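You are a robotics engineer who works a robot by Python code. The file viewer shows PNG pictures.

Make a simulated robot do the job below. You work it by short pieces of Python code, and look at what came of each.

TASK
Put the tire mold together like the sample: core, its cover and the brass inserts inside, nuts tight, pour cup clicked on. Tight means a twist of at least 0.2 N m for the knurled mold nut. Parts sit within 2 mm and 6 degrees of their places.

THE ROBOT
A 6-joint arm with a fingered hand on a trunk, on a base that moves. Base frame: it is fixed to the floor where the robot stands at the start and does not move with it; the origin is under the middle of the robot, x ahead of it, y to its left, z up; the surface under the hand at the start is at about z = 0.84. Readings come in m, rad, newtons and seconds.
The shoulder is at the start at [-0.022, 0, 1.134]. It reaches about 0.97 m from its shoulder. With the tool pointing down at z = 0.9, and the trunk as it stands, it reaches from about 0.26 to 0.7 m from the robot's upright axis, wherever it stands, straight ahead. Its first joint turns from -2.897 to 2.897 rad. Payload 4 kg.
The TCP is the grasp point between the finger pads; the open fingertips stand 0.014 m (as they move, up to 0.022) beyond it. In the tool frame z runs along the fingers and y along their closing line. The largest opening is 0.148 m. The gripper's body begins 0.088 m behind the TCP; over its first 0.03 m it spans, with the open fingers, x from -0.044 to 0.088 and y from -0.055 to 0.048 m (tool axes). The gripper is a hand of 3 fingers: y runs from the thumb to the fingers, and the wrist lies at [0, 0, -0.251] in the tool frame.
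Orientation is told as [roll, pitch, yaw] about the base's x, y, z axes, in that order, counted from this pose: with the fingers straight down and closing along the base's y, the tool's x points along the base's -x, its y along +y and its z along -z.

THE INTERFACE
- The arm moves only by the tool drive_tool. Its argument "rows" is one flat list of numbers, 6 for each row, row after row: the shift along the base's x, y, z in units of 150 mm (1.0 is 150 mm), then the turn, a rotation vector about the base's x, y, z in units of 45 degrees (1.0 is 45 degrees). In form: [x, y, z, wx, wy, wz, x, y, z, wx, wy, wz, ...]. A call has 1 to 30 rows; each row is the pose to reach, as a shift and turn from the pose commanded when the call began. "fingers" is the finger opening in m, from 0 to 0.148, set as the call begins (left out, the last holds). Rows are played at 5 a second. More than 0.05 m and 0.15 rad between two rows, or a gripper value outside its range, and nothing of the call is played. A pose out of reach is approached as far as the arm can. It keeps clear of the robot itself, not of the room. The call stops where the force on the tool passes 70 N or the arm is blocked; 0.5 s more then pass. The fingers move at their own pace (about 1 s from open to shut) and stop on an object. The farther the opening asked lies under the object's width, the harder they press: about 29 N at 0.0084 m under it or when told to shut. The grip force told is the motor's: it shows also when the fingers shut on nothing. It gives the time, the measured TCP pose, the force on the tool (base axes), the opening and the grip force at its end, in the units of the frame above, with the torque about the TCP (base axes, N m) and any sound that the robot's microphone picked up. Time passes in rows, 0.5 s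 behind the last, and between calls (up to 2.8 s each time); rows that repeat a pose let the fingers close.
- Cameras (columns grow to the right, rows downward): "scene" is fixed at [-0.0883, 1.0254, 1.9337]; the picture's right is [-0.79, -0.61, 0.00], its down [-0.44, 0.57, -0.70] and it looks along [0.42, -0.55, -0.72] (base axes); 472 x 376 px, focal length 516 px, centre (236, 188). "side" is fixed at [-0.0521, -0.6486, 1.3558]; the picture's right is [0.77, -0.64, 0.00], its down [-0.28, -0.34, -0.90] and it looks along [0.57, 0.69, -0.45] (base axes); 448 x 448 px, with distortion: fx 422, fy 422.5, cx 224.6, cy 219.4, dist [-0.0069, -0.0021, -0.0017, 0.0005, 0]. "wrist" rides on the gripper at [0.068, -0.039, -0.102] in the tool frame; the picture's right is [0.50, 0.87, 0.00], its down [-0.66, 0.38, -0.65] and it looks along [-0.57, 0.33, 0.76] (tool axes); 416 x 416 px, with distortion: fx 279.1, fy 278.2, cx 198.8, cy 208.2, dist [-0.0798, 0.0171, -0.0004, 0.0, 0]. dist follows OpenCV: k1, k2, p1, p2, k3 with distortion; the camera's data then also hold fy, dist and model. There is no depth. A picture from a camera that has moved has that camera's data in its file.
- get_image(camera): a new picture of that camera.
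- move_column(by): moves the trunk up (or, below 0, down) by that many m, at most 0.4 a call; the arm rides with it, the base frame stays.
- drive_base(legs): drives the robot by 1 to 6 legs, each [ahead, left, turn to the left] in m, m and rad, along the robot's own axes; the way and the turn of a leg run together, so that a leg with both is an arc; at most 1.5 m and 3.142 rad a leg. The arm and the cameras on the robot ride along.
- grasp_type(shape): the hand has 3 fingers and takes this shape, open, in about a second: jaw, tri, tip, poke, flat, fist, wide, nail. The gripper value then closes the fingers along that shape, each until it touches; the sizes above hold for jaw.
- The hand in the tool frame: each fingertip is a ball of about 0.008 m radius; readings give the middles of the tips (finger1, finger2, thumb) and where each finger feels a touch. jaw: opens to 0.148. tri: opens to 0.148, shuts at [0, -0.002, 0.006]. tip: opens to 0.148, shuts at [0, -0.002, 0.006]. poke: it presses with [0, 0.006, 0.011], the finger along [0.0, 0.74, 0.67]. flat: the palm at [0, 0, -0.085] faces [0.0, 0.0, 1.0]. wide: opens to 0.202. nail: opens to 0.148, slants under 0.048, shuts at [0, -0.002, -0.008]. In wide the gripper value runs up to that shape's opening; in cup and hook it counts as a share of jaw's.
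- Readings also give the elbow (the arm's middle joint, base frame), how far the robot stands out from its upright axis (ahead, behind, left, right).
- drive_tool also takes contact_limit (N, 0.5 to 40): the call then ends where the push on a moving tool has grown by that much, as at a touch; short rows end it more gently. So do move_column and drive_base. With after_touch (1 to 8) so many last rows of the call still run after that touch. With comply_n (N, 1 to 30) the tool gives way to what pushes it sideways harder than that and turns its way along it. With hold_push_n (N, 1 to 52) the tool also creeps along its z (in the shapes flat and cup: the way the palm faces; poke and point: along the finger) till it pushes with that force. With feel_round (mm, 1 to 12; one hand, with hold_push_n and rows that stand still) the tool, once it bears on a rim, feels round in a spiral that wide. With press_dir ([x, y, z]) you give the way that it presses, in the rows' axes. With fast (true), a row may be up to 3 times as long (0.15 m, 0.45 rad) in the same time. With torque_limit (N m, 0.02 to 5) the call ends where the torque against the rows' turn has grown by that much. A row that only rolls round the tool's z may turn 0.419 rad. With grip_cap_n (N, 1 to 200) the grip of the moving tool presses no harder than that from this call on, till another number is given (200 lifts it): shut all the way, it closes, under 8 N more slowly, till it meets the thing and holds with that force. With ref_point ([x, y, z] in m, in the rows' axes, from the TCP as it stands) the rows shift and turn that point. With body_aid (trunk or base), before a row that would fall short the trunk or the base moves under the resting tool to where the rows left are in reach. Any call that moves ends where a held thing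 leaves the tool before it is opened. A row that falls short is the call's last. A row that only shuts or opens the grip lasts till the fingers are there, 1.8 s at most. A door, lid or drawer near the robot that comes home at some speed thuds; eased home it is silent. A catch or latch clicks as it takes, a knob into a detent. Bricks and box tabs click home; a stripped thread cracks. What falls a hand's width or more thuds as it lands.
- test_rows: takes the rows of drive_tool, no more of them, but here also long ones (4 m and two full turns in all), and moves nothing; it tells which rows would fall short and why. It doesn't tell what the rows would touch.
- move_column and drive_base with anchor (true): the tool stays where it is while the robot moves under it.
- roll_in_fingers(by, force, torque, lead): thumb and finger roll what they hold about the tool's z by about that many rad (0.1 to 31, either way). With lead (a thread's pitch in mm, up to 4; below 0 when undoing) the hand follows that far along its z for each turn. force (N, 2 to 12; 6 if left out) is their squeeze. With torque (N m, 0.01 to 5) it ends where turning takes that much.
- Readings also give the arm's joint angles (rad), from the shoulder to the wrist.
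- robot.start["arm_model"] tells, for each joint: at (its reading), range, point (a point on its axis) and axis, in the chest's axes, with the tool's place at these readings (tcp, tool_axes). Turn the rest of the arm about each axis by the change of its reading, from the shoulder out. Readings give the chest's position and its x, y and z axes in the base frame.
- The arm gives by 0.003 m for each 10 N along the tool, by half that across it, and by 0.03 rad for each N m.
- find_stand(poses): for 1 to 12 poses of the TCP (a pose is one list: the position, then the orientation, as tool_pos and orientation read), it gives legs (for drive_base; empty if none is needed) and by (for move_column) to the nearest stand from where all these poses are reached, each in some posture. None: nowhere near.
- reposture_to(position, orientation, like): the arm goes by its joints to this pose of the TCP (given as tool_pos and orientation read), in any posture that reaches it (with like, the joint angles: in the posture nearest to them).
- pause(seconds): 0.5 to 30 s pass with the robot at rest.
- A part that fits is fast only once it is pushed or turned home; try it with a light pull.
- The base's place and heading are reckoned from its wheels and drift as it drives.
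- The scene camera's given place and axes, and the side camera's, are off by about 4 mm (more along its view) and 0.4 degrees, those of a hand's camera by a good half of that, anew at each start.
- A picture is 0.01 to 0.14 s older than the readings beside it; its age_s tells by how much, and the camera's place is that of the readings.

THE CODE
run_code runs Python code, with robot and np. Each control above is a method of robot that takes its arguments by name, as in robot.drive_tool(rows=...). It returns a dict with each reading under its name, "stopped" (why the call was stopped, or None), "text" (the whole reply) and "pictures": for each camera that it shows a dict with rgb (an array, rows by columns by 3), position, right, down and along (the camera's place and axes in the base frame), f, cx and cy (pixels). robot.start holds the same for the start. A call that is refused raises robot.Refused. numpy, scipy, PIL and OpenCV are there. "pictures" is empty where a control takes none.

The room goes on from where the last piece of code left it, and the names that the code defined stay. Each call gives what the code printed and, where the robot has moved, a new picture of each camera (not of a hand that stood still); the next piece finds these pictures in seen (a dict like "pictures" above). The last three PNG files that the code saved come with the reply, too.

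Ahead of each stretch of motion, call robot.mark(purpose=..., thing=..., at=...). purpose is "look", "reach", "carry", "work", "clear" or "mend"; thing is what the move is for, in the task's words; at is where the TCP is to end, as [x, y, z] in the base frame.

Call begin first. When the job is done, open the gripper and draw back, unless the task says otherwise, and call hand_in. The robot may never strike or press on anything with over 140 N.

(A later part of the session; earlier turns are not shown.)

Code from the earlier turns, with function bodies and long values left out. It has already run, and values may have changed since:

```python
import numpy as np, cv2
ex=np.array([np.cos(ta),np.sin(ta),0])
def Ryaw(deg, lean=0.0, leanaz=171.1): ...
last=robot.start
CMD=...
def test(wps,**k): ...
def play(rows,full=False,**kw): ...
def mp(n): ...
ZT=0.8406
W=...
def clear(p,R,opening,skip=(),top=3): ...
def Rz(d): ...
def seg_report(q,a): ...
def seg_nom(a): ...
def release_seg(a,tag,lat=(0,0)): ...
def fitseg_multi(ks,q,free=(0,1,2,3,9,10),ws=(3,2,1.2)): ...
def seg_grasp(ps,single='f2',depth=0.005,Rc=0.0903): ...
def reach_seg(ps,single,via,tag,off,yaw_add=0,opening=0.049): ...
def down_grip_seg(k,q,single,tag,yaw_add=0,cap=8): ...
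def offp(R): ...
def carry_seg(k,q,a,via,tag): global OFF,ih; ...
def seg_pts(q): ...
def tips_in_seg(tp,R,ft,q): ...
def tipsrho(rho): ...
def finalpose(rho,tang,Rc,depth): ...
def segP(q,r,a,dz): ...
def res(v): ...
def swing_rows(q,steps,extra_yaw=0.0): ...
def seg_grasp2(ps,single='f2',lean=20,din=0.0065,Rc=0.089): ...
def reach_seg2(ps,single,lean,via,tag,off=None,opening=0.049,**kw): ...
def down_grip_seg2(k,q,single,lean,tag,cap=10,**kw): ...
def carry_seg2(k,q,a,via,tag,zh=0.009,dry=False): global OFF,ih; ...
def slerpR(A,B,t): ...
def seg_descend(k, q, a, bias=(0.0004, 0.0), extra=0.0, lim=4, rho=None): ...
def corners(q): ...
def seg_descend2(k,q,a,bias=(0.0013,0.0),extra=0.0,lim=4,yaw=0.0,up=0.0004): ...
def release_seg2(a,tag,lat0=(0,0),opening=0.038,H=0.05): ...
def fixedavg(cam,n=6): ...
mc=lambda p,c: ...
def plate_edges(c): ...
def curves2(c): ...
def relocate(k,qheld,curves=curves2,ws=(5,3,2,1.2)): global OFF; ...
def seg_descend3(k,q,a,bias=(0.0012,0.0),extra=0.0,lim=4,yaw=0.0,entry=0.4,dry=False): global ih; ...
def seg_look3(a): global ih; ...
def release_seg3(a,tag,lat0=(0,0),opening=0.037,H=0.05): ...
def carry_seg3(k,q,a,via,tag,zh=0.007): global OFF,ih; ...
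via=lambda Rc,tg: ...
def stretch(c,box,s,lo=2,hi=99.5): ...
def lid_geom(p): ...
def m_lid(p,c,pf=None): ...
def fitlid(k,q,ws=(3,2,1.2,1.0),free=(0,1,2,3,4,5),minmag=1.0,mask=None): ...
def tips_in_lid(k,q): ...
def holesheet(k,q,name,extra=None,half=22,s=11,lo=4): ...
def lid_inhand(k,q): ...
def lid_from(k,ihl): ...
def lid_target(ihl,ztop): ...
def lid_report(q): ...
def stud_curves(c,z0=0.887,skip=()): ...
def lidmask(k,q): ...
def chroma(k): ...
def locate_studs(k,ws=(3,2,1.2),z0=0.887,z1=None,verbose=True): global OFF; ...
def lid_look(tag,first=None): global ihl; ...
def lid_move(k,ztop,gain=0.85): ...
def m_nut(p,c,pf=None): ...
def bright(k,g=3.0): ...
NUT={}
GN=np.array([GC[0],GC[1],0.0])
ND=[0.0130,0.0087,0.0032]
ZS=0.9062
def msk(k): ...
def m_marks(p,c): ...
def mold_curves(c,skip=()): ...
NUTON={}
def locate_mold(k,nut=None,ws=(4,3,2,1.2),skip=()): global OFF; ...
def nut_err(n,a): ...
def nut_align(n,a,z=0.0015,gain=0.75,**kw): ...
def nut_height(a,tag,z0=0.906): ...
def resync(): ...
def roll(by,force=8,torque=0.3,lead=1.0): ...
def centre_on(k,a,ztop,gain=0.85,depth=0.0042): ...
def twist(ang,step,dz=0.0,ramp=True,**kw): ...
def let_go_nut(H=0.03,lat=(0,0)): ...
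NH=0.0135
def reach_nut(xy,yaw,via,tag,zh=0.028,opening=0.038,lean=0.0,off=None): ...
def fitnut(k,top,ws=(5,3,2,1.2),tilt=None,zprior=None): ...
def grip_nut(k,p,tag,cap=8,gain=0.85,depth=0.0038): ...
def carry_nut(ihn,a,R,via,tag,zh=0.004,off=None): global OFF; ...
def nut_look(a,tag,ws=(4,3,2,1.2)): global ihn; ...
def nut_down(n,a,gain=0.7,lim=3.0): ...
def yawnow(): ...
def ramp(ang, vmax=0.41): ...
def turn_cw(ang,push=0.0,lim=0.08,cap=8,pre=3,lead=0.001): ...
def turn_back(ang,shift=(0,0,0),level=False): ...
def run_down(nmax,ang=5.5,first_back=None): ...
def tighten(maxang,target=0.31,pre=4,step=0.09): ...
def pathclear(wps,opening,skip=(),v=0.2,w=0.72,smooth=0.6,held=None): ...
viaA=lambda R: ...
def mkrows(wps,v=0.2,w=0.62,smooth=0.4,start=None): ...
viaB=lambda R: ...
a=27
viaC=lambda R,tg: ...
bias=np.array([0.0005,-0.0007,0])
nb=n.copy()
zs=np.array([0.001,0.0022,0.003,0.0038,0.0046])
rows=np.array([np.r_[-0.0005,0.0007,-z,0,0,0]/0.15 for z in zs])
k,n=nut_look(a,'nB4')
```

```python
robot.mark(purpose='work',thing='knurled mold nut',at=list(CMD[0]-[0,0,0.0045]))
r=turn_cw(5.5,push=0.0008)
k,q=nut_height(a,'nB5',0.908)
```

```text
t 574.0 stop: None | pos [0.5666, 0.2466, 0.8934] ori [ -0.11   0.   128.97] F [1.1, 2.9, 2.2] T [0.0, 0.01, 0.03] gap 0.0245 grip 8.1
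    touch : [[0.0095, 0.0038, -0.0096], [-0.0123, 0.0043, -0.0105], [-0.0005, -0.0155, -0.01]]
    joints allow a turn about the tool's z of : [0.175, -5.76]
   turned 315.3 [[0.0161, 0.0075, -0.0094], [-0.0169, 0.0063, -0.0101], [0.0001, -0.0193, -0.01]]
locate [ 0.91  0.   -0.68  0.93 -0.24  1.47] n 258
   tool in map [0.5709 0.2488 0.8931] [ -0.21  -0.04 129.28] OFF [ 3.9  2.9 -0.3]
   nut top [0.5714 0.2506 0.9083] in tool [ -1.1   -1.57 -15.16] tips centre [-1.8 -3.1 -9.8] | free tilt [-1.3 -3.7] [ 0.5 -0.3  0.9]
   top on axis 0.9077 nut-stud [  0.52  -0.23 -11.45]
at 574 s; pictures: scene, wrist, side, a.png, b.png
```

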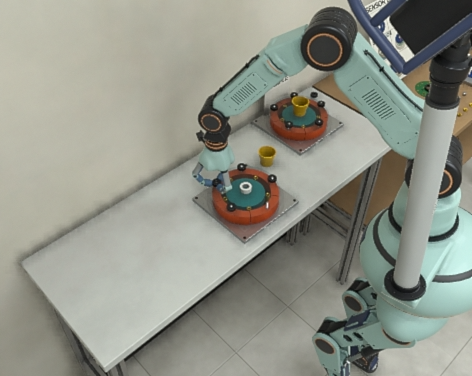

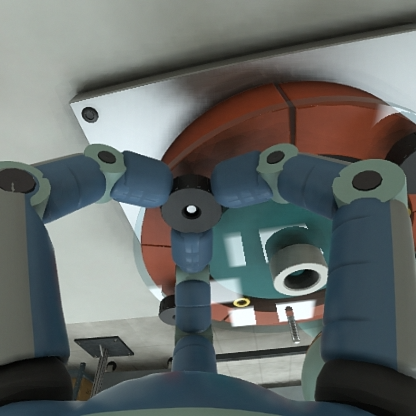

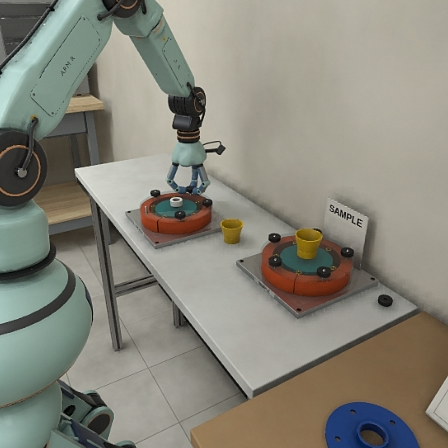

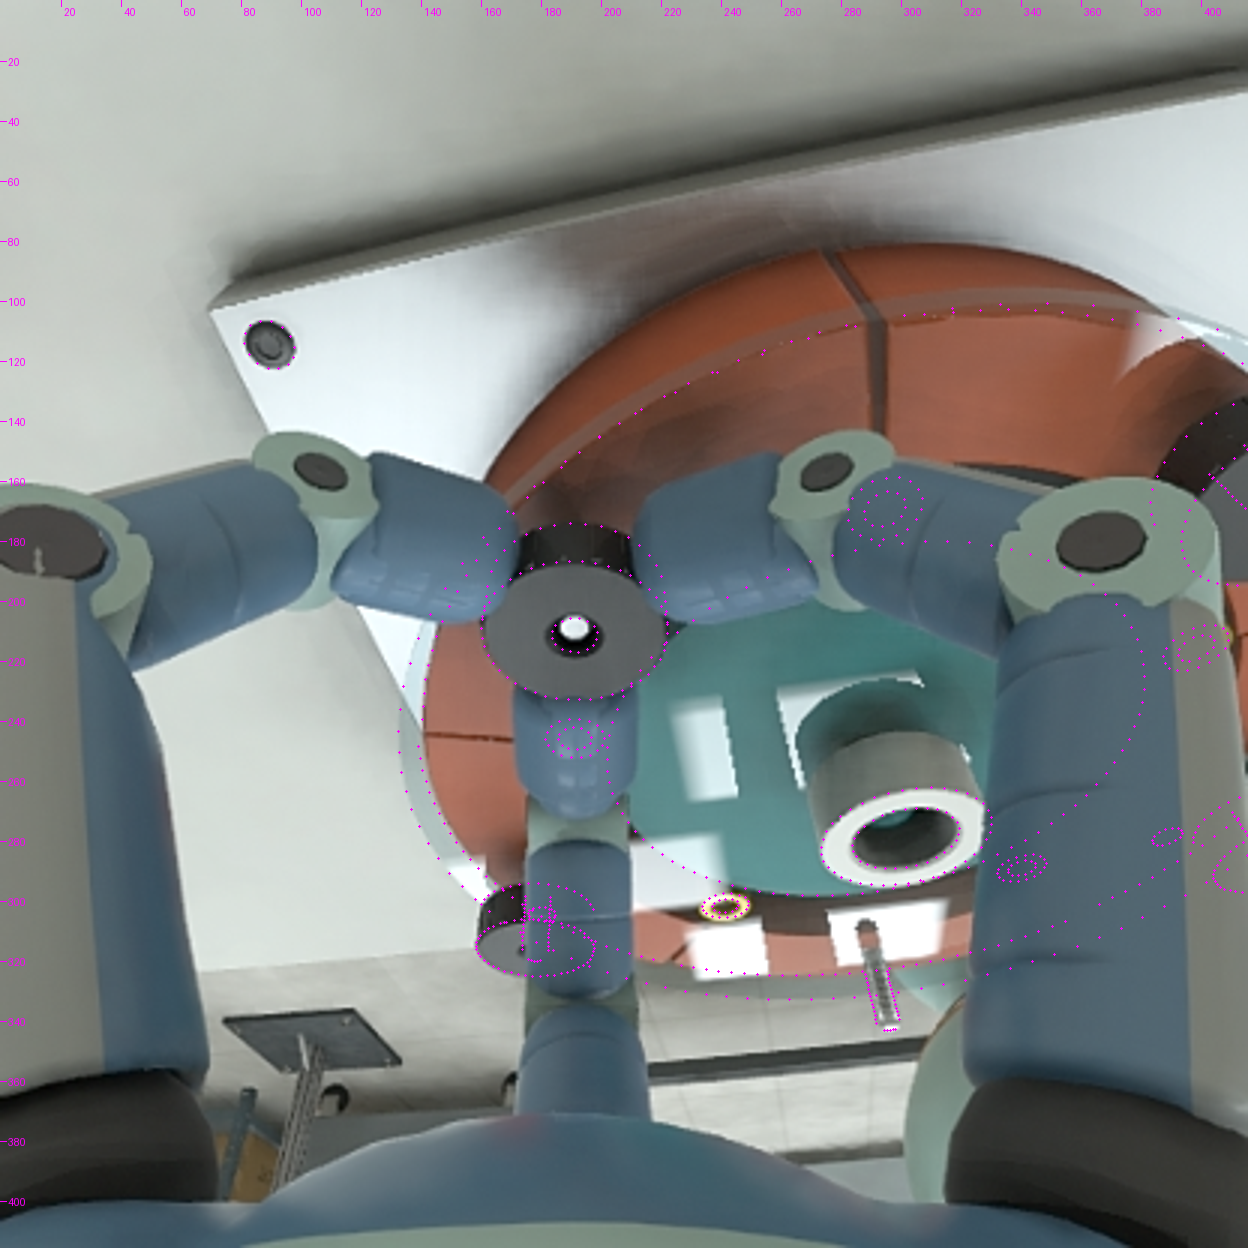

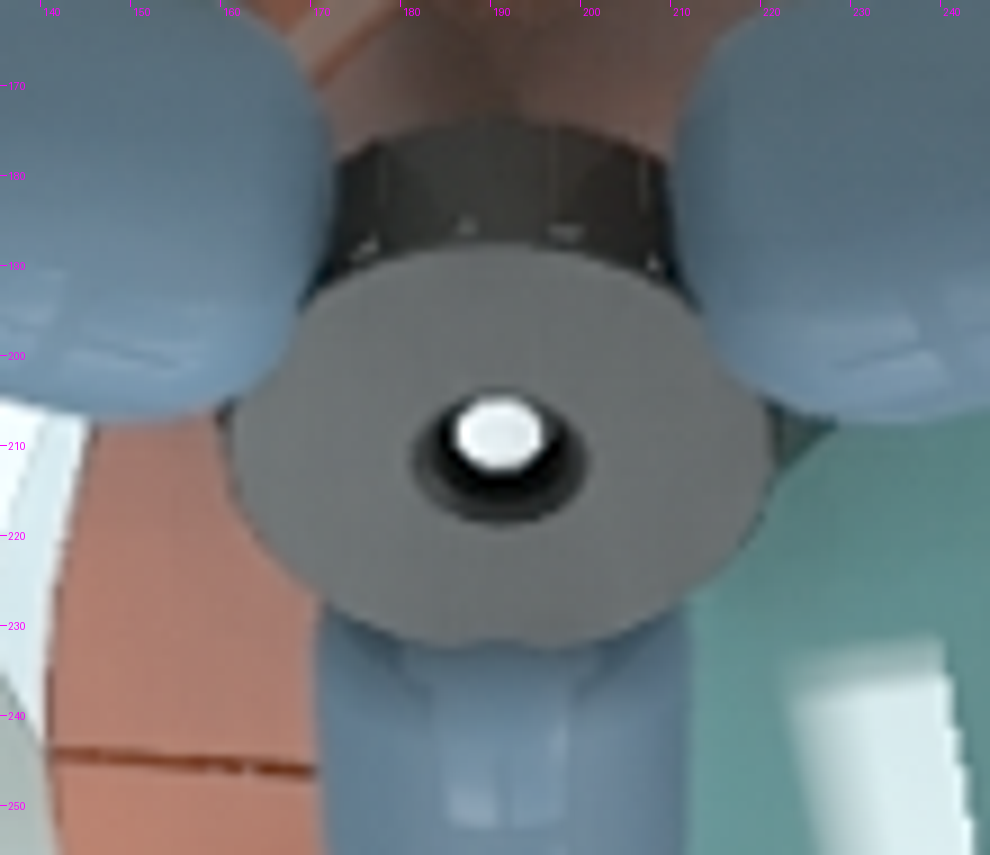

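```python
turn_back(5.55,shift=centre_on(k,a,0.9078)*[.6,.6,1]); r=turn_cw(5.55)
if not r['stopped'] and np.linalg.norm(r['ft_force'])<6: r=run_down(4,5.55)
k,q=nut_height(a,'nB6',0.905)
```

```text
centre [1.  1.2 1.7]
t 578.2 stop: None | pos [0.5667, 0.2462, 0.8955] ori [ 0.17  0.11 87.55] F [0.0, -0.4, -1.2] T [-0.03, 0.05, -0.03] gap 0.034 grip 0.0
    joints allow a turn about the tool's z of : [5.585, -0.175]
t 582.7 stop: None | pos [0.5678, 0.2452, 0.8942] ori [ -0.17  -0.34 129.09] F [2.5, 0.1, -0.3] T [0.02, 0.03, 0.01] gap 0.0228 grip 7.8
    touch : [[0.0114, 0.0047, -0.0095], [-0.012, 0.0073, -0.0092], [-0.0005, -0.0141, -0.0079]]
    joints allow a turn about the tool's z of : [0.175, -5.76]
   turned 318.4 [[0.0155, 0.0083, -0.0098], [-0.0164, 0.0089, -0.0095], [0.0, -0.0205, -0.0083]]
t 586.9 stop: None | pos [0.5683, 0.2456, 0.8945] ori [ 0.23  0.   87.49] F [0.0, 0.2, -0.4] T [-0.04, 0.01, 0.04] gap 0.0342 grip 0.0
    joints allow a turn about the tool's z of : [5.585, -0.175]
t 591.3 stop: None | pos [0.5675, 0.2456, 0.8929] ori [  0.    -0.17 129.09] F [-2.8, 3.4, 0.2] T [0.0, 0.02, 0.04] gap 0.0209 grip 8.1
    touch : [[0.0103, 0.0044, -0.0097], [-0.0125, 0.0068, -0.0081], [0.0001, -0.0137, -0.008]]
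    joints allow a turn about the tool's z of : [0.175, -5.76]
   turned 318.4 [[0.0159, 0.0078, -0.0083], [-0.0165, 0.0093, -0.0075], [0.0001, -0.0189, -0.0087]]
t 595.5 stop: None | pos [0.5679, 0.2457, 0.8938] ori [ 0.29  0.06 87.32] F [-0.4, 0.3, -0.2] T [0.02, 0.03, 0.02] gap 0.0352 grip 0.1
    joints allow a turn about the tool's z of : [5.585, -0.175]
t 599.9 stop: None | pos [0.5681, 0.2464, 0.8931] ori [  0.06  -0.11 129.14] F [0.5, 2.4, -0.2] T [0.01, -0.03, 0.03] gap 0.0228 grip 8.3
    touch : [[0.0096, 0.0068, -0.0092], [-0.0129, 0.0036, -0.0088], [0.0008, -0.0143, -0.009]]
    joints allow a turn about the tool's z of : [0.175, -5.76]
   turned 318.2 [[0.015, 0.0089, -0.0091], [-0.0169, 0.0074, -0.0091], [0.0005, -0.0193, -0.0088]]
t 604.1 stop: None | pos [0.5675, 0.2456, 0.893] ori [ 0.11 -0.23 87.49] F [0.1, -0.3, -0.6] T [-0.01, 0.03, -0.01] gap 0.0339 grip 0.1
    joints allow a turn about the tool's z of : [5.585, -0.175]
t 608.9 stop: stopped in row 18: the torque grew by the amount asked; the commanded pose is now the measured one | pos [0.5676, 0.2471, 0.8911] ori [  0.    -0.34 130.06] F [0.5, -0.9, -0.3] T [0.02, -0.01, 0.14] gap 0.0208 grip 8.2
    touch : [[0.0114, 0.0051, -0.009], [-0.0117, 0.0076, -0.0092], [-0.0002, -0.0131, -0.0092]]
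    joints allow a turn about the tool's z of : [0.175, -5.76]
    stopped in row 18 : the torque grew by the amount asked; the commanded pose is now the measured one
   resync [0.5676 0.2469 0.8924] [ -0.04  -0.3  130.06] kabsch [  0.1  -0.2 130.6] best-cmd [ 0.7  0.3 -0.4]
   turned 317.4 [[0.0161, 0.0072, -0.0086], [-0.0148, 0.0097, -0.0095], [0.0006, -0.0181, -0.0096]]
locate [ 0.28  0.3  -0.8   1.24 -0.04 -0.04] n 275
   tool in map [0.5718 0.2501 0.8913] [ -0.08  -0.36 130.25] OFF [ 4.2  3.2 -1.1]
   nut top [0.5716 0.2506 0.9052] in tool [ -0.51  -0.17 -13.9 ] tips centre [-0.  -0.3 -9.2] | free tilt [-1.3 -3.9] [ 0.6 -0.3  1. ]
   top on axis 0.9044 nut-stud [  0.76  -0.29 -14.47]
at 609 s; pictures: scene, wrist, side, a.png, b.png
```

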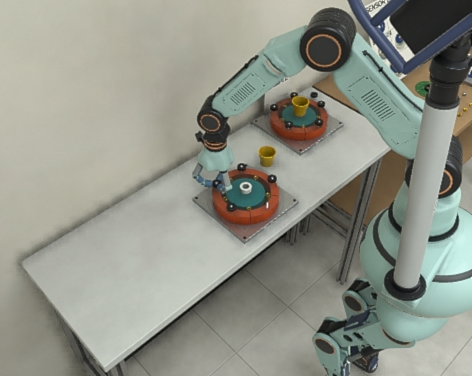

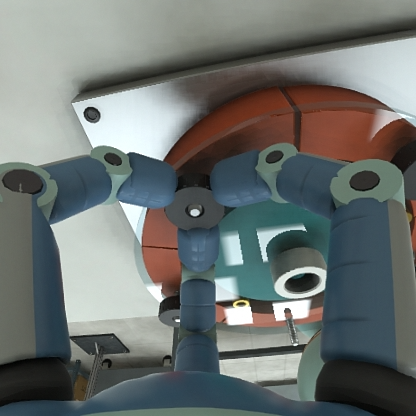

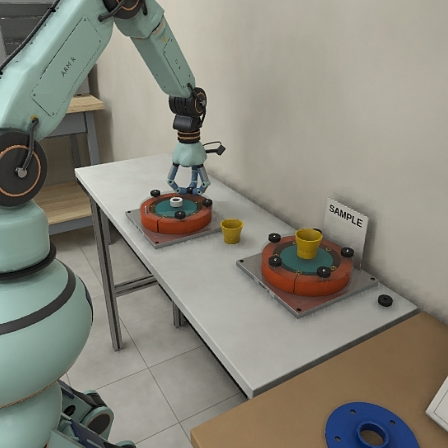

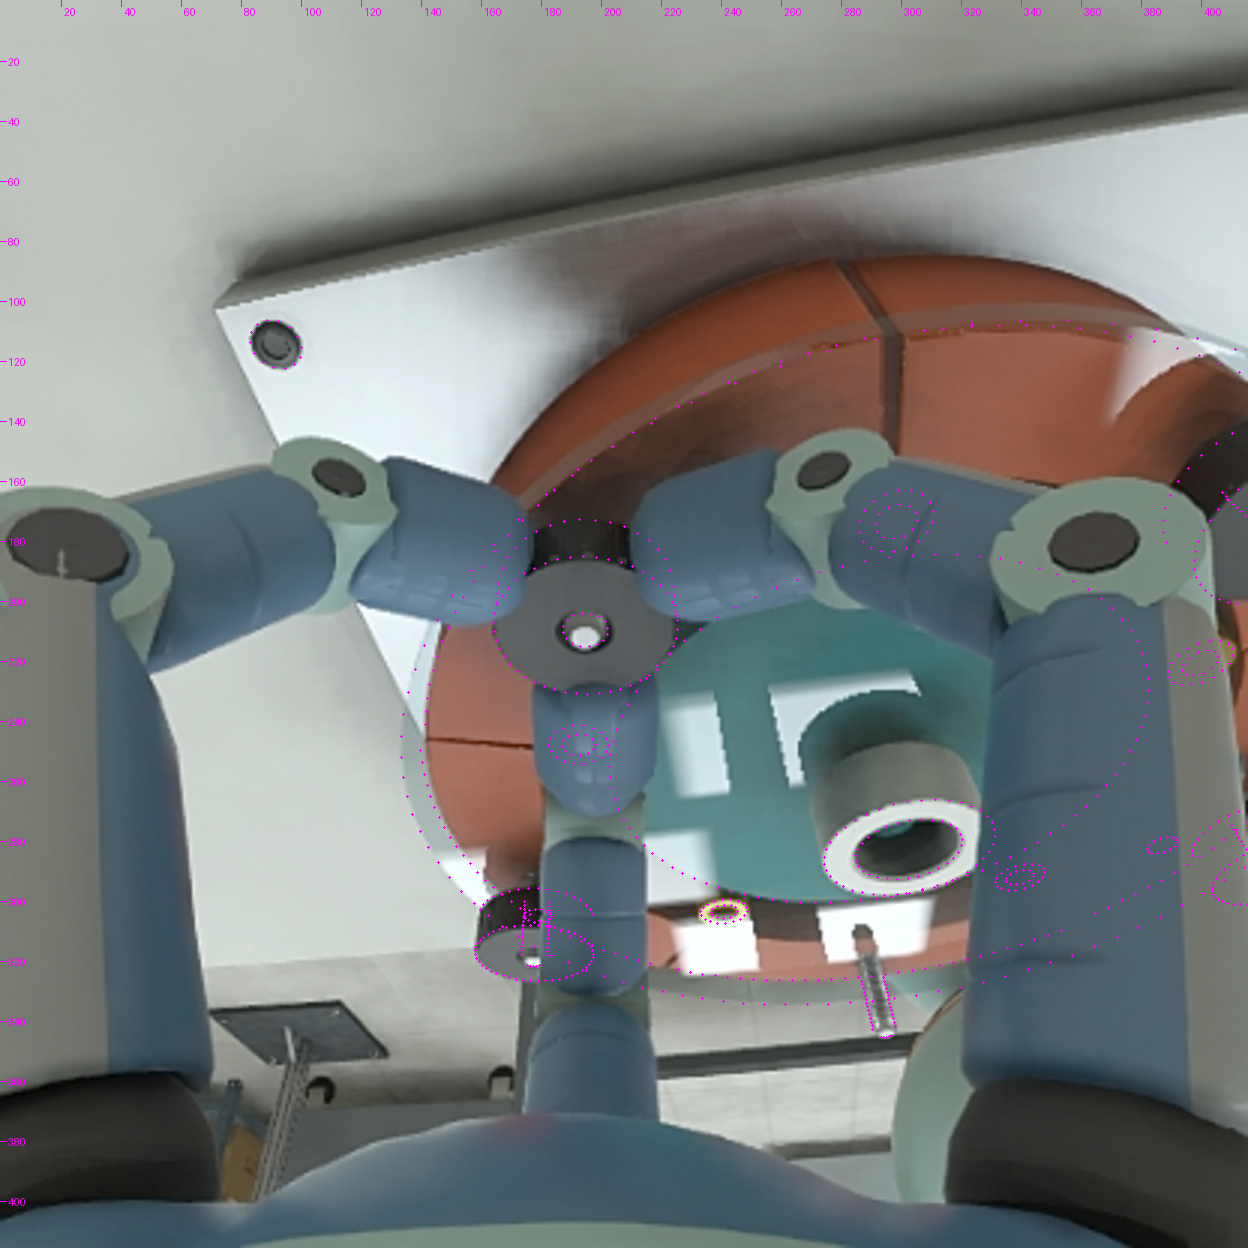

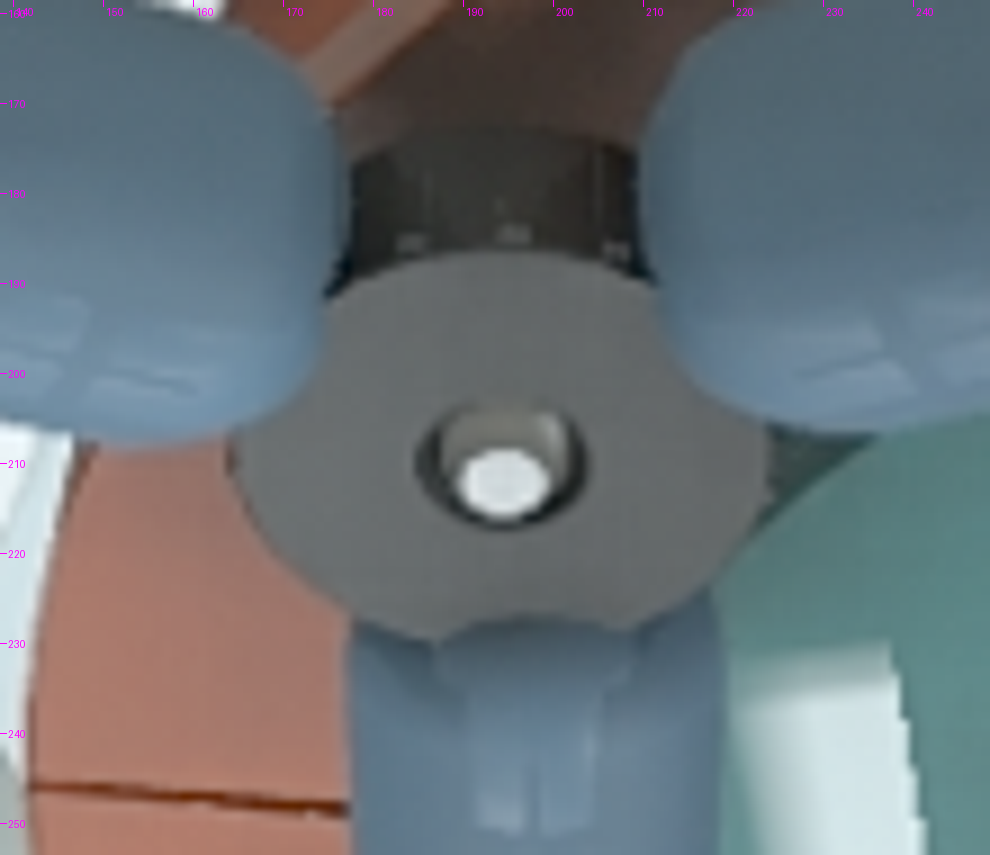

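```python
turn_back(2.0,shift=centre_on(k,a,0.9047)*[.7,.7,1])
r=tighten(2.0,target=0.30)
```

```text
centre [0.3 0.1 0.4]
t 611.4 stop: None | pos [0.5674, 0.2473, 0.8939] ori [   0.4    -0.23 -115.62] F [-0.4, 0.6, 0.7] T [0.01, 0.01, 0.02] gap 0.0355 grip 0.0
    joints allow a turn about the tool's z of : [2.094, -3.84]
t 616.8 stop: stopped in row 15: the torque grew by the amount asked; the commanded pose is now the measured one | pos [0.5673, 0.2467, 0.8908] ori [  -0.17   -0.57 -164.95] F [0.5, 0.0, 0.1] T [0.01, 0.02, 0.34] gap 0.022 grip 17.9
    touch : [[0.0113, 0.0066, -0.0097], [-0.0114, 0.0048, -0.0102], [0.0013, -0.0128, -0.0094]]
    joints allow a turn about the tool's z of : [1.222, -4.712]
    stopped in row 15 : the torque grew by the amount asked; the commanded pose is now the measured one
   resync [0.5675 0.2468 0.8925] [  -0.16   -0.59 -164.99] kabsch [   0.9    0.  -165.7] best-cmd [ 0.6  0.1 -1.3]
   turned 49.3 [[0.0152, 0.0082, -0.0094], [-0.0161, 0.0083, -0.0094], [-0.0003, -0.0186, -0.0088]]
at 617 s; pictures: scene, wrist, side
```

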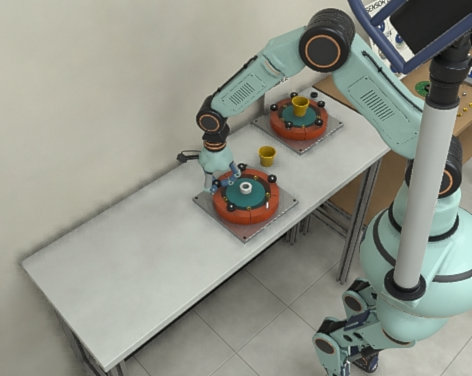

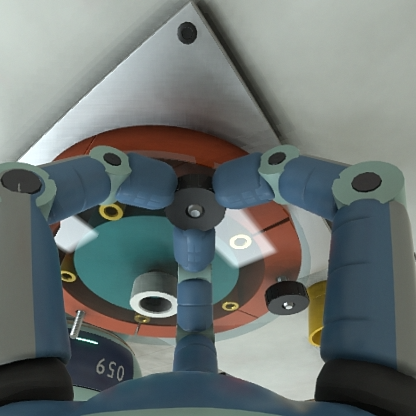

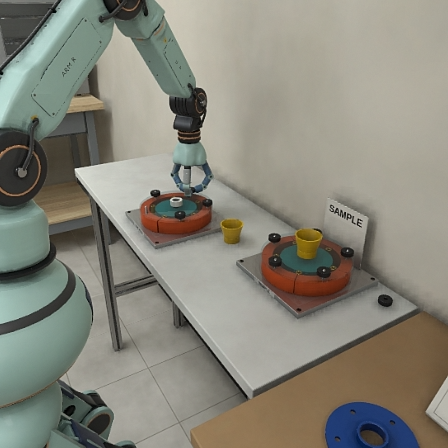

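```python
NUTON[a]=np.r_[mp('st%d'%a)[:2],0.9045,ND]; W['nut%d'%a]=('cyl',*mp('st%d'%a)[:2],0.0132,0.891,0.906)
let_go_nut(0.034,(-0.004,-0.015))
xyC=(NUT['C2']+NUT['C3'])/2
R=Ryaw(6,4); off=offp(R); xy=xyC; g=np.array([xy[0],xy[1],ZT+0.0095])-R@(GN+[0,0,-0.0085])-off; tg=g+[0,0,0.028]
viaD=lambda R:[(np.array([0.545,0.10,0.955]),Ryaw(-128)),(np.array([0.515,-0.16,0.972]),Ryaw(-48)),(np.array([0.56,-0.30,0.95]),Ryaw(-4,3))]
wps=viaD(R)+[(tg-0.008*ex+[0,0,0.02],R),(tg,None,0.05)]
pathclear(wps,0.036,skip=('nutC',)); print(test(wps,smooth=0.6,w=0.72)); print(clear(g+off,R,0.036,skip=('nutC',),top=5))
```

```text
t 619.1 stop: None | pos [0.5638, 0.2316, 0.9262] ori [  -0.11   -0.57 -165.24] F [-0.3, -0.1, -0.1] T [0.01, 0.01, 0.03] gap 0.0373 grip 0.1
    joints allow a turn about the tool's z of : [1.222, -4.538]
   cmd [0.5635 0.2318 0.9265] [  -0.16   -0.59 -164.99] best-cmd mm [ 1.  -0.3  0.1]
[0.565 0.231 0.928] -163 [(7.7, 'nut27', 'th'), (11.0, 'st27', 'th')] 
[0.563 0.216 0.931] -159 [(12.1, 'nut27', 'th'), (17.2, 'st27', 'th')] 
[0.559 0.192 0.936] -153 [(16.7, 'nut315', 'f2'), (20.5, 'st315', 'f2')] 
[0.555 0.163 0.942] -145 [(22.8, 'nut315', 'f2'), (25.6, 'st315', 'f2')] 
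[0.551 0.134 0.948] -136 [(29.5, 'nut315', 'th'), (32.7, 'st315', 'th')] 
[0.548 0.106 0.953] -128 [(42.1, 'nut315', 'f1'), (48.1, 'lid', 'th')] 
[0.544 0.079 0.956] -120 [(55.4, 'cup', 'f2'), (57.2, 'lid', 'th')] 
[0.541 0.052 0.958] -112 [(57.4, 'cup', 'f2'), (75.0, 'lid', 'th')] 
[0.538 0.025 0.96 ] -104 [(59.2, 'cup', 'f1'), (81.7, 'sample', 'f2')] 
[ 0.535 -0.001  0.962] -96 [(60.9, 'cup', 'f1'), (64.8, 'sample', 'f2')] 
[ 0.532 -0.028  0.964] -87 [(51.9, 'sample', 'f2'), (65.3, 'cup', 'f1')] 
[ 0.529 -0.054  0.965] -79 [(46.6, 'sample', 'f2'), (64.8, 'sampcup', 'f2')] 
[ 0.526 -0.081  0.967] -71 [(47.4, 'sampcup', 'f2'), (48.1, 'sample', 'f2')] 
[ 0.523 -0.107  0.969] -63 [(31.6, 'sampcup', 'f2'), (49.8, 'sample', 'f2')] 
[ 0.521 -0.134  0.97 ] -55 [(20.8, 'sampcup', 'f2'), (51.0, 'sample', 'f1')] 
[ 0.522 -0.16   0.969] -47 [(17.6, 'sampcup', 'f2'), (50.4, 'sample', 'f1')] 
[ 0.527 -0.186  0.967] -38 [(15.4, 'sampcup', 'f2'), (47.8, 'sample', 'f1')] 
[ 0.535 -0.212  0.963] -30 [(15.5, 'sampcup', 'f2'), (43.7, 'sample', 'f1')] 
[ 0.543 -0.238  0.959] -22 [(28.6, 'sampcup', 'f1'), (39.4, 'sample', 'f1')] 
[ 0.552 -0.264  0.955] -14 [(34.6, 'sample', 'f1'), (43.5, 'sign7', 'f2')] 
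[ 0.563 -0.288  0.944] -7 [(24.0, 'sample', 'f1'), (35.8, 'sign7', 'f2')] 
[ 0.577 -0.311  0.926] -1 [(21.2, 'sample', 'f1'), (34.5, 'sign7', 'f2')] 
[ 0.591 -0.328  0.904] 3 [(28.6, 'sample', 'f1'), (36.6, 'wall', 'f2')] 
[ 0.601 -0.337  0.887] 5 [(26.7, 'wall', 'f2'), (30.2, 'table', 'f1')] 
[ 0.605 -0.34   0.877] 6 [(20.2, 'table', 'f1'), (21.9, 'wall', 'f2')] 
[ 0.607 -0.34   0.872] 6 [(15.6, 'table', 'f1'), (20.0, 'wall', 'f2')] 
[ 0.608 -0.341  0.87 ] 6 [(13.9, 'table', 'f1'), (19.4, 'wall', 'f2')] 
27
every row is in reach

[(-14.8, 'table', 'f1'), (20.1, 'wall', 'f2'), (34.9, 'sample', 'body'), (43.1, 'sign7', 'f2'), (59.3, 'sign6', 'f2')]
at 619 s; pictures: scene, wrist, side
```

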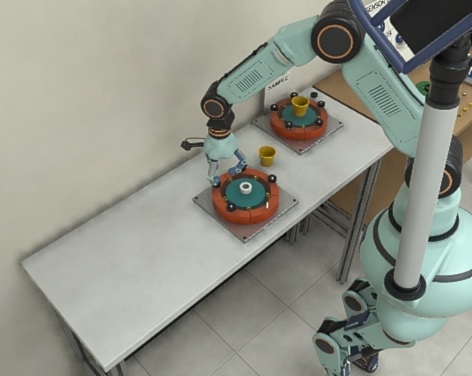

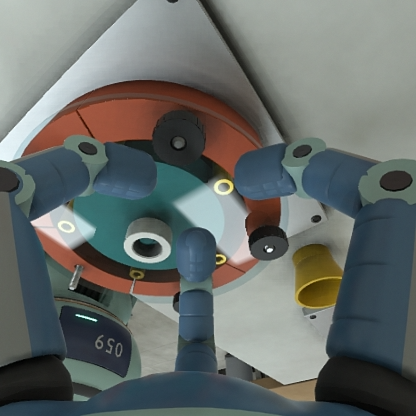

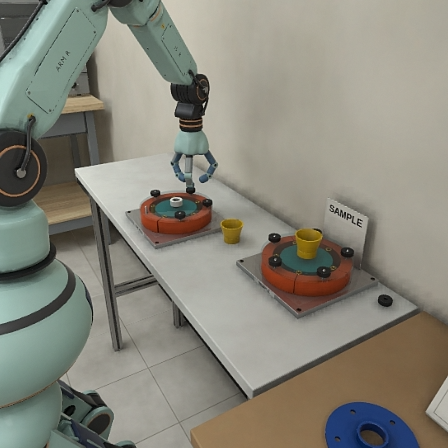

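```python
viaD=lambda R:[(np.array([0.545,0.10,0.955]),Ryaw(-128)),(np.array([0.515,-0.16,0.972]),Ryaw(-48)),(np.array([0.56,-0.30,0.95]),Ryaw(-4,2.5))]
kC,pC=reach_nut(xyC,6,viaD,'nC',lean=3,opening=0.038)
```

```text
t 624.9 stop: None | pos [0.6069, -0.3461, 0.8694] ori [-0.74 -2.86  5.67] F [0.0, 0.5, -0.6] T [-0.05, 0.0, -0.04] gap 0.0373 grip 0.1
    joints allow a turn about the tool's z of : [5.411, -0.524]
   cmd [ 0.6058 -0.3449  0.8703] [-0.77 -2.9   6.02] best-cmd mm [ 2.1 -1.  -0.9]
[[0.0231, 0.0133, -0.0077], [-0.0242, 0.0126, -0.0082], [-0.0002, -0.0273, -0.0078]]
fit [ 0.6051 -0.3379  0.8546  0.0131  0.0087  0.0032] n 82 med 0.154 sd mm [0.13 0.09 0.21]
at 625 s; pictures: scene, wrist, side, a.png
```

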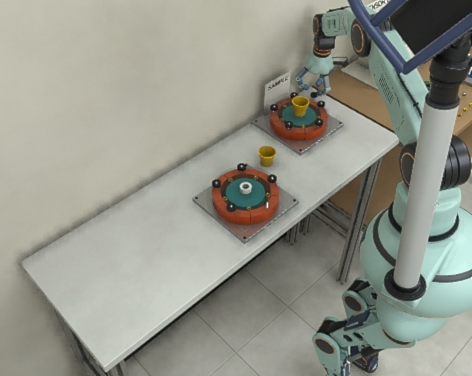

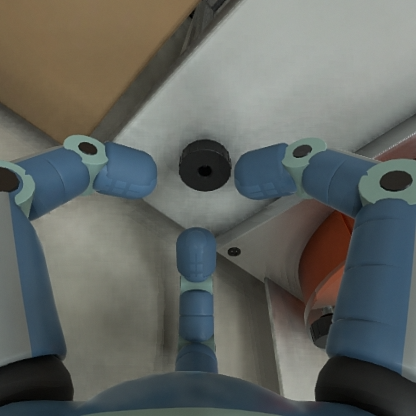

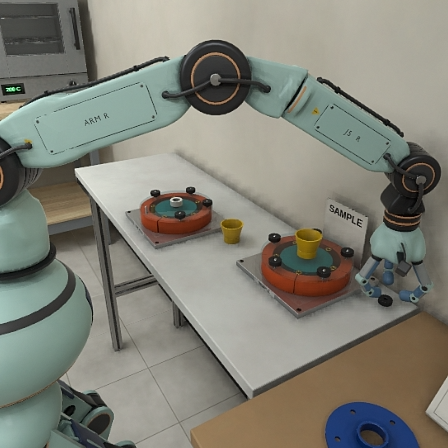

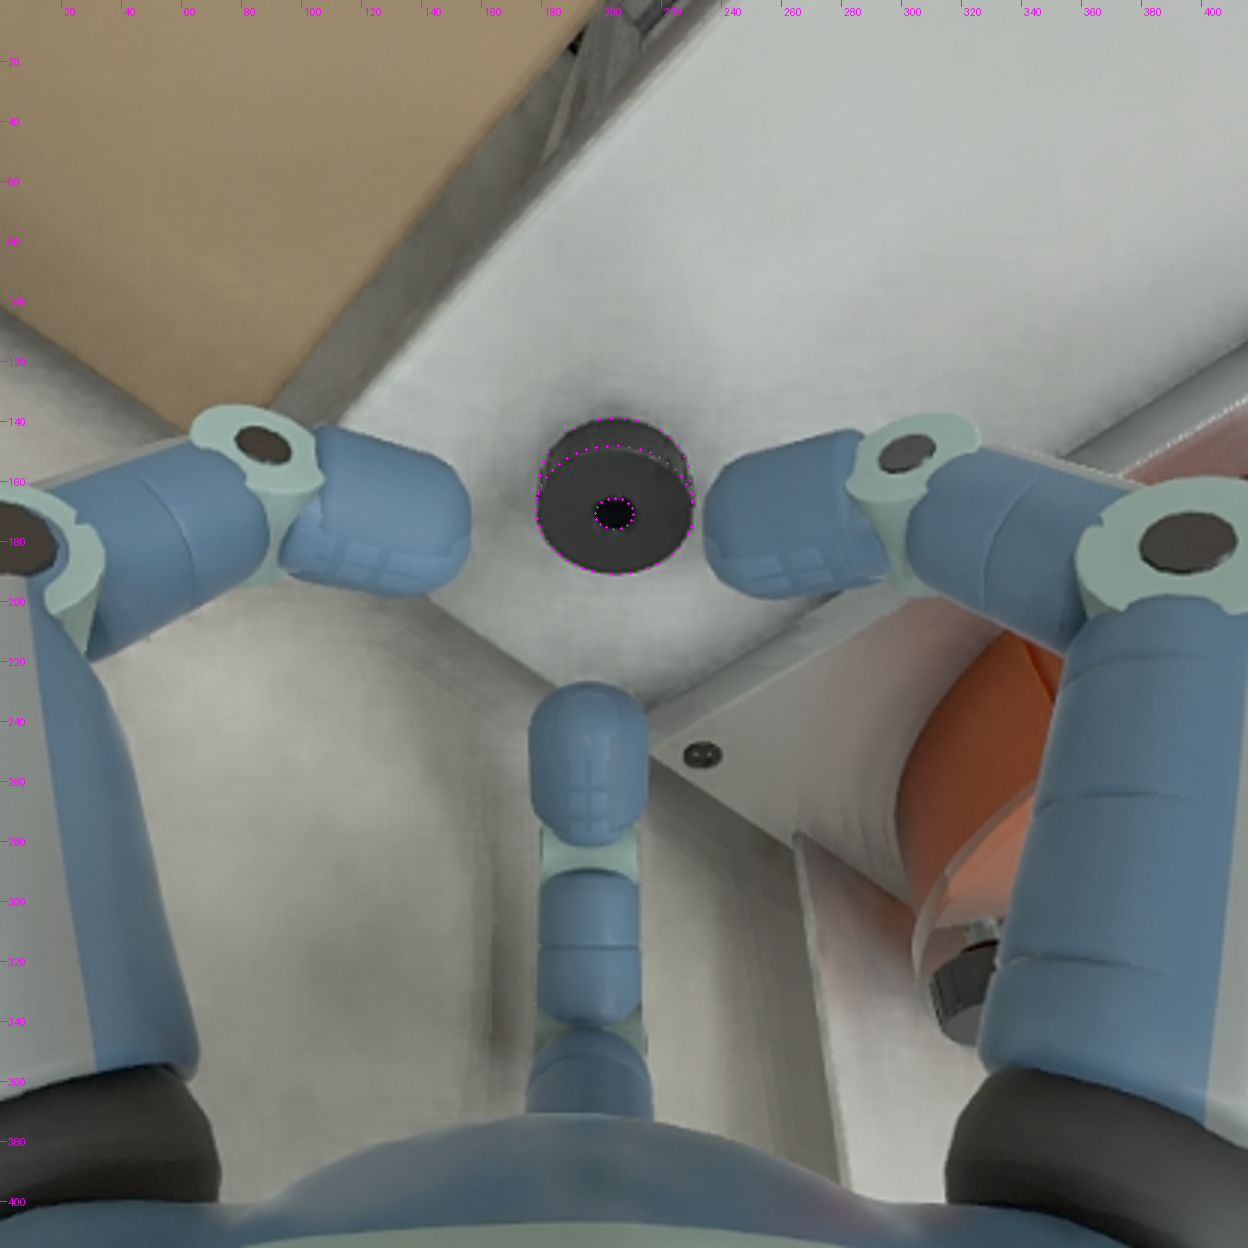

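```python
k2,q,ihn=grip_nut(kC,pC,'nCg',gain=0.7,depth=0.0034)
W.pop('nutC',None); RC=CMD[1].copy()
```

```text
shift [ -1.8   1.7 -26.9]
t 626.3 stop: None | pos [0.6035, -0.3433, 0.843] ori [-0.92 -2.81  5.67] F [-0.6, -0.2, -0.4] T [-0.01, 0.03, 0.04] gap 0.0373 grip 0.0
    joints allow a turn about the tool's z of : [5.411, -0.524]
   cmd [ 0.6039 -0.3431  0.8433] [-0.77 -2.9   6.02] best-cmd mm [-0.1 -0.6 -0.5]
t 627.9 stop: None | pos [0.6035, -0.3433, 0.843] ori [-0.92 -2.81  5.67] F [-0.2, 0.6, 0.3] T [0.02, 0.0, 0.03] gap 0.0224 grip 8.2
    mean force : [-0.02, 0.04, 0.06]
    touch : [[0.0107, 0.0058, -0.0088], [-0.0108, 0.0065, -0.0086], [0.0006, -0.0119, -0.0092]]
    joints allow a turn about the tool's z of : [5.411, -0.524]
   cmd [ 0.6039 -0.3431  0.8433] [-0.77 -2.9   6.02] best-cmd mm [-0.1 -0.6 -0.5]
[[0.0167, 0.0088, -0.009], [-0.0159, 0.0088, -0.0089], [-0.0006, -0.0181, -0.0089]]
   nut top [ 0.6054 -0.3386  0.8559] in tool [ -1.05   0.61 -13.27] tips centre [-1.2  0.2 -8.9] | free tilt [-0.4 -0.7] [ 0.1  0.1 -0.2]
at 628 s; pictures: scene, wrist, side, a.png
```

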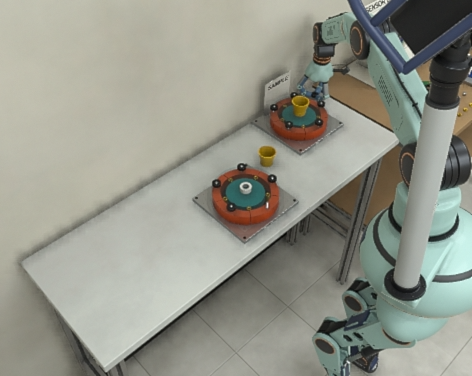

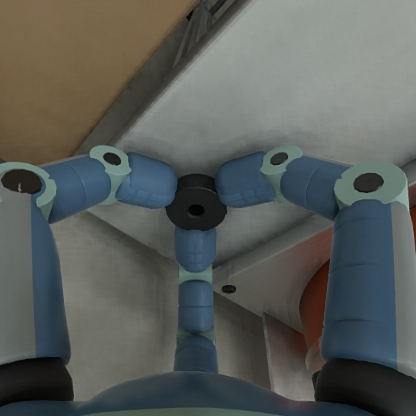

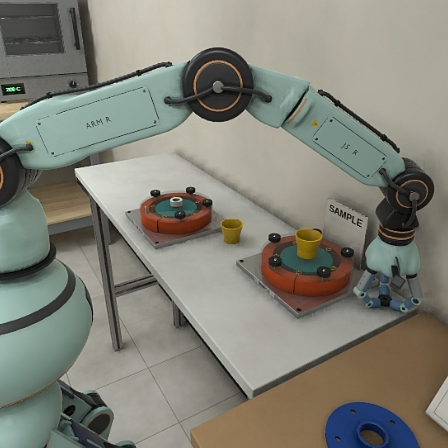

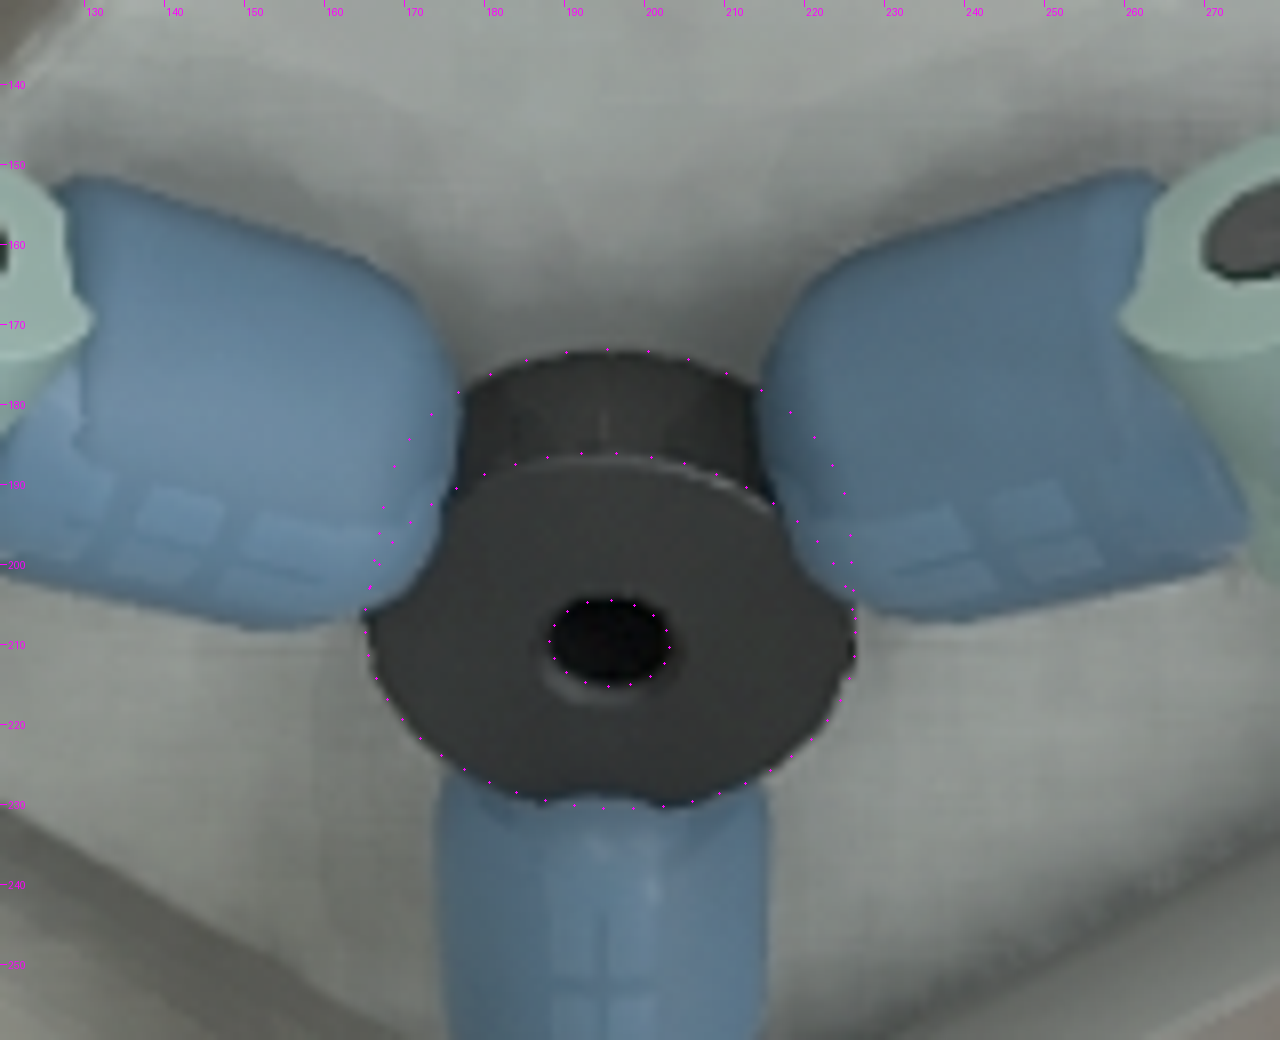

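```python
a=171; R=Rz(84)@RC
viaC=lambda R,tg:[(np.array([0.575,-0.333,0.915]),RC),(np.array([0.505,-0.25,0.958]),Rz(10)@RC),(np.array([0.465,-0.1,0.957]),Rz(32)@RC),(np.array([0.425,0.11,0.945]),Rz(68)@RC),(tg+[0.002,-0.03,0.024],Rz(81)@RC)]
s=mp('st%d'%a); off=np.array([0.0036,0.0026,-0.0008]); tp=np.array([s[0],s[1],ZS+0.0035+NH])-R@ihn; tg=tp-off
wps=[(CMD[0]+[0,0,0.012],None,0.05)]+viaC(R,tg)+[(tg+[0,0,0.014],R),(tg,None,0.03)]
pathclear(wps,0.0233,held=ihn+[0,0,0.007]); print(test(wps,smooth=0.6,w=0.72))
```

```text
[ 0.606 -0.339  0.845] 6 [(-10.5, 'table', 'f1'), (22.8, 'wall', 'f2')] (70.4, 'sample')
[ 0.604 -0.338  0.853] 6 [(-3.0, 'table', 'f1'), (24.7, 'wall', 'f2')] (69.4, 'sample')
[ 0.597 -0.336  0.871] 6 [(15.4, 'table', 'f1'), (32.0, 'wall', 'f2')] (65.6, 'sample')
[ 0.584 -0.327  0.895] 7 [(30.2, 'sample', 'f2'), (39.5, 'table', 'f1')] (55.3, 'sample')
[ 0.564 -0.311  0.919] 8 [(18.3, 'sample', 'f2'), (47.6, 'sign7', 'f2')] (42.9, 'sample')
[ 0.542 -0.287  0.937] 11 [(18.5, 'sample', 'f2'), (53.7, 'sampcup', 'f2')] (41.6, 'sample')
[ 0.521 -0.258  0.948] 15 [(28.5, 'sample', 'f1'), (33.1, 'sampcup', 'f2')] (49.5, 'sample')
[ 0.505 -0.225  0.955] 19 [(26.0, 'sampcup', 'f2'), (35.2, 'sample', 'f1')] (56.5, 'sample')
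[ 0.492 -0.19   0.958] 24 [(31.5, 'sampcup', 'f2'), (37.6, 'sample', 'f1')] (57.6, 'sampcup')
[ 0.482 -0.153  0.957] 30 [(38.4, 'sample', 'f1'), (42.0, 'sampcup', 'th')] (58.7, 'sample')
[ 0.473 -0.115  0.957] 35 [(38.1, 'sample', 'th'), (52.9, 'sampcup', 'th')] (59.9, 'sample')
[ 0.464 -0.078  0.956] 41 [(43.1, 'sample', 'th'), (75.6, 'sampcup', 'th')] (72.3, 'sample')
[ 0.456 -0.04   0.954] 48 [(61.7, 'sample', 'th'), (90.7, 'cup', 'f2')] (95.1, 'sample')
[ 0.449 -0.002  0.952] 54 [(83.8, 'cup', 'th'), (87.2, 'sample', 'th')] (105.9, 'cup')
[0.442 0.036 0.949] 61 [(70.0, 'nut243', 'f2'), (74.8, 'cup', 'th')] (103.4, 'cup')
[0.435 0.074 0.947] 67 [(45.4, 'nut243', 'f2'), (52.3, 'st243', 'f2')] (73.5, 'nut243')
[0.428 0.112 0.944] 73 [(31.3, 'nut243', 'th'), (37.4, 'st243', 'th')] (52.7, 'nut243')
[0.423 0.149 0.94 ] 79 [(21.1, 'nut243', 'th'), (24.2, 'st243', 'th')] (48.1, 'nut243')
[0.418 0.186 0.934] 85 [(21.9, 'st171', 'f2'), (28.3, 'lid', 'f1')] (49.4, 'lid')
[0.416 0.211 0.927] 88 [(8.5, 'st171', 'f2'), (21.2, 'lid', 'f1')] (29.1, 'st171')
[0.414 0.225 0.92 ] 90 [(9.8, 'st171', 'th'), (13.8, 'lid', 'f1')] (19.6, 'st171')
[0.414 0.227 0.915] 90 [(7.7, 'st171', 'f1'), (8.7, 'lid', 'f1')] (14.5, 'st171')
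[0.414 0.227 0.912] 90 [(5.8, 'lid', 'f1'), (7.6, 'st171', 'f1')] (11.6, 'st171')
[0.414 0.227 0.911] 90 [(4.7, 'lid', 'f1'), (7.6, 'st171', 'f1')] (10.5, 'st171')
24
every row is in reach
at 628 s; pictures: scene, wrist, side
```

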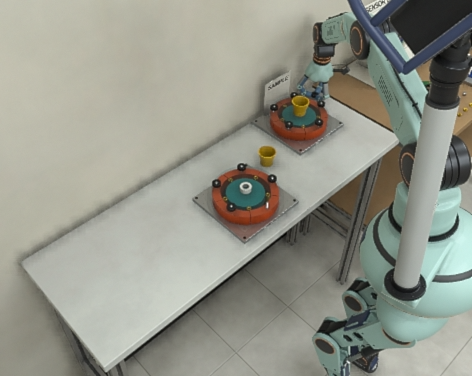

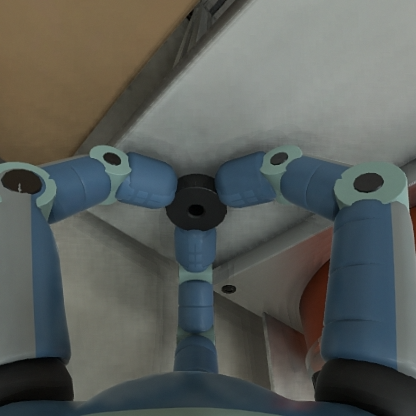

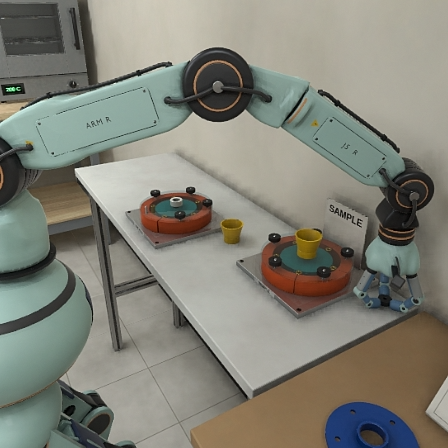

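```python
carry_nut(ihn,a,R,viaC,'',off=off,zh=0.0035)
k,n=nut_look(a,'nC1',ws=(6,4,2,1.2))
```

```text
24 every row is in reach

t 633.0 stop: None | pos [0.4109, 0.221, 0.9101] ori [-0.86 -3.15 89.61] F [0.0, 0.0, -0.2] T [-0.01, -0.03, 0.01] gap 0.0219 grip 7.7
    touch : [[0.0109, 0.0051, -0.0088], [-0.0118, 0.0051, -0.0082], [-0.0007, -0.0126, -0.0085]]
    joints allow a turn about the tool's z of : [5.76, -0.175]
   cmd [0.4123 0.2232 0.9107] [-0.77 -2.9  90.02] best-cmd mm [-0.6 -1.7 -0.3]
[[0.0167, 0.0088, -0.009], [-0.0167, 0.0087, -0.0079], [-0.0006, -0.0181, -0.0089]]
locate [ 0.17 -0.94  0.63 -0.02 -0.25 -1.96] n 158
   tool in map [0.4156 0.2236 0.9103] [-0.88 -3.13 89.72] OFF [ 3.3  0.5 -0.4]
   nut top [0.415  0.2244 0.9234] in tool [ -1.47   0.38 -13.05] tips centre [-1.7  0.2 -8.6] | free tilt [-2.6 -1.5] [ 0.2 -0.4  0.6]
   nut-stud [-0.05 -1.73  3.7 ]
at 633 s; pictures: scene, wrist, side, a.png
```

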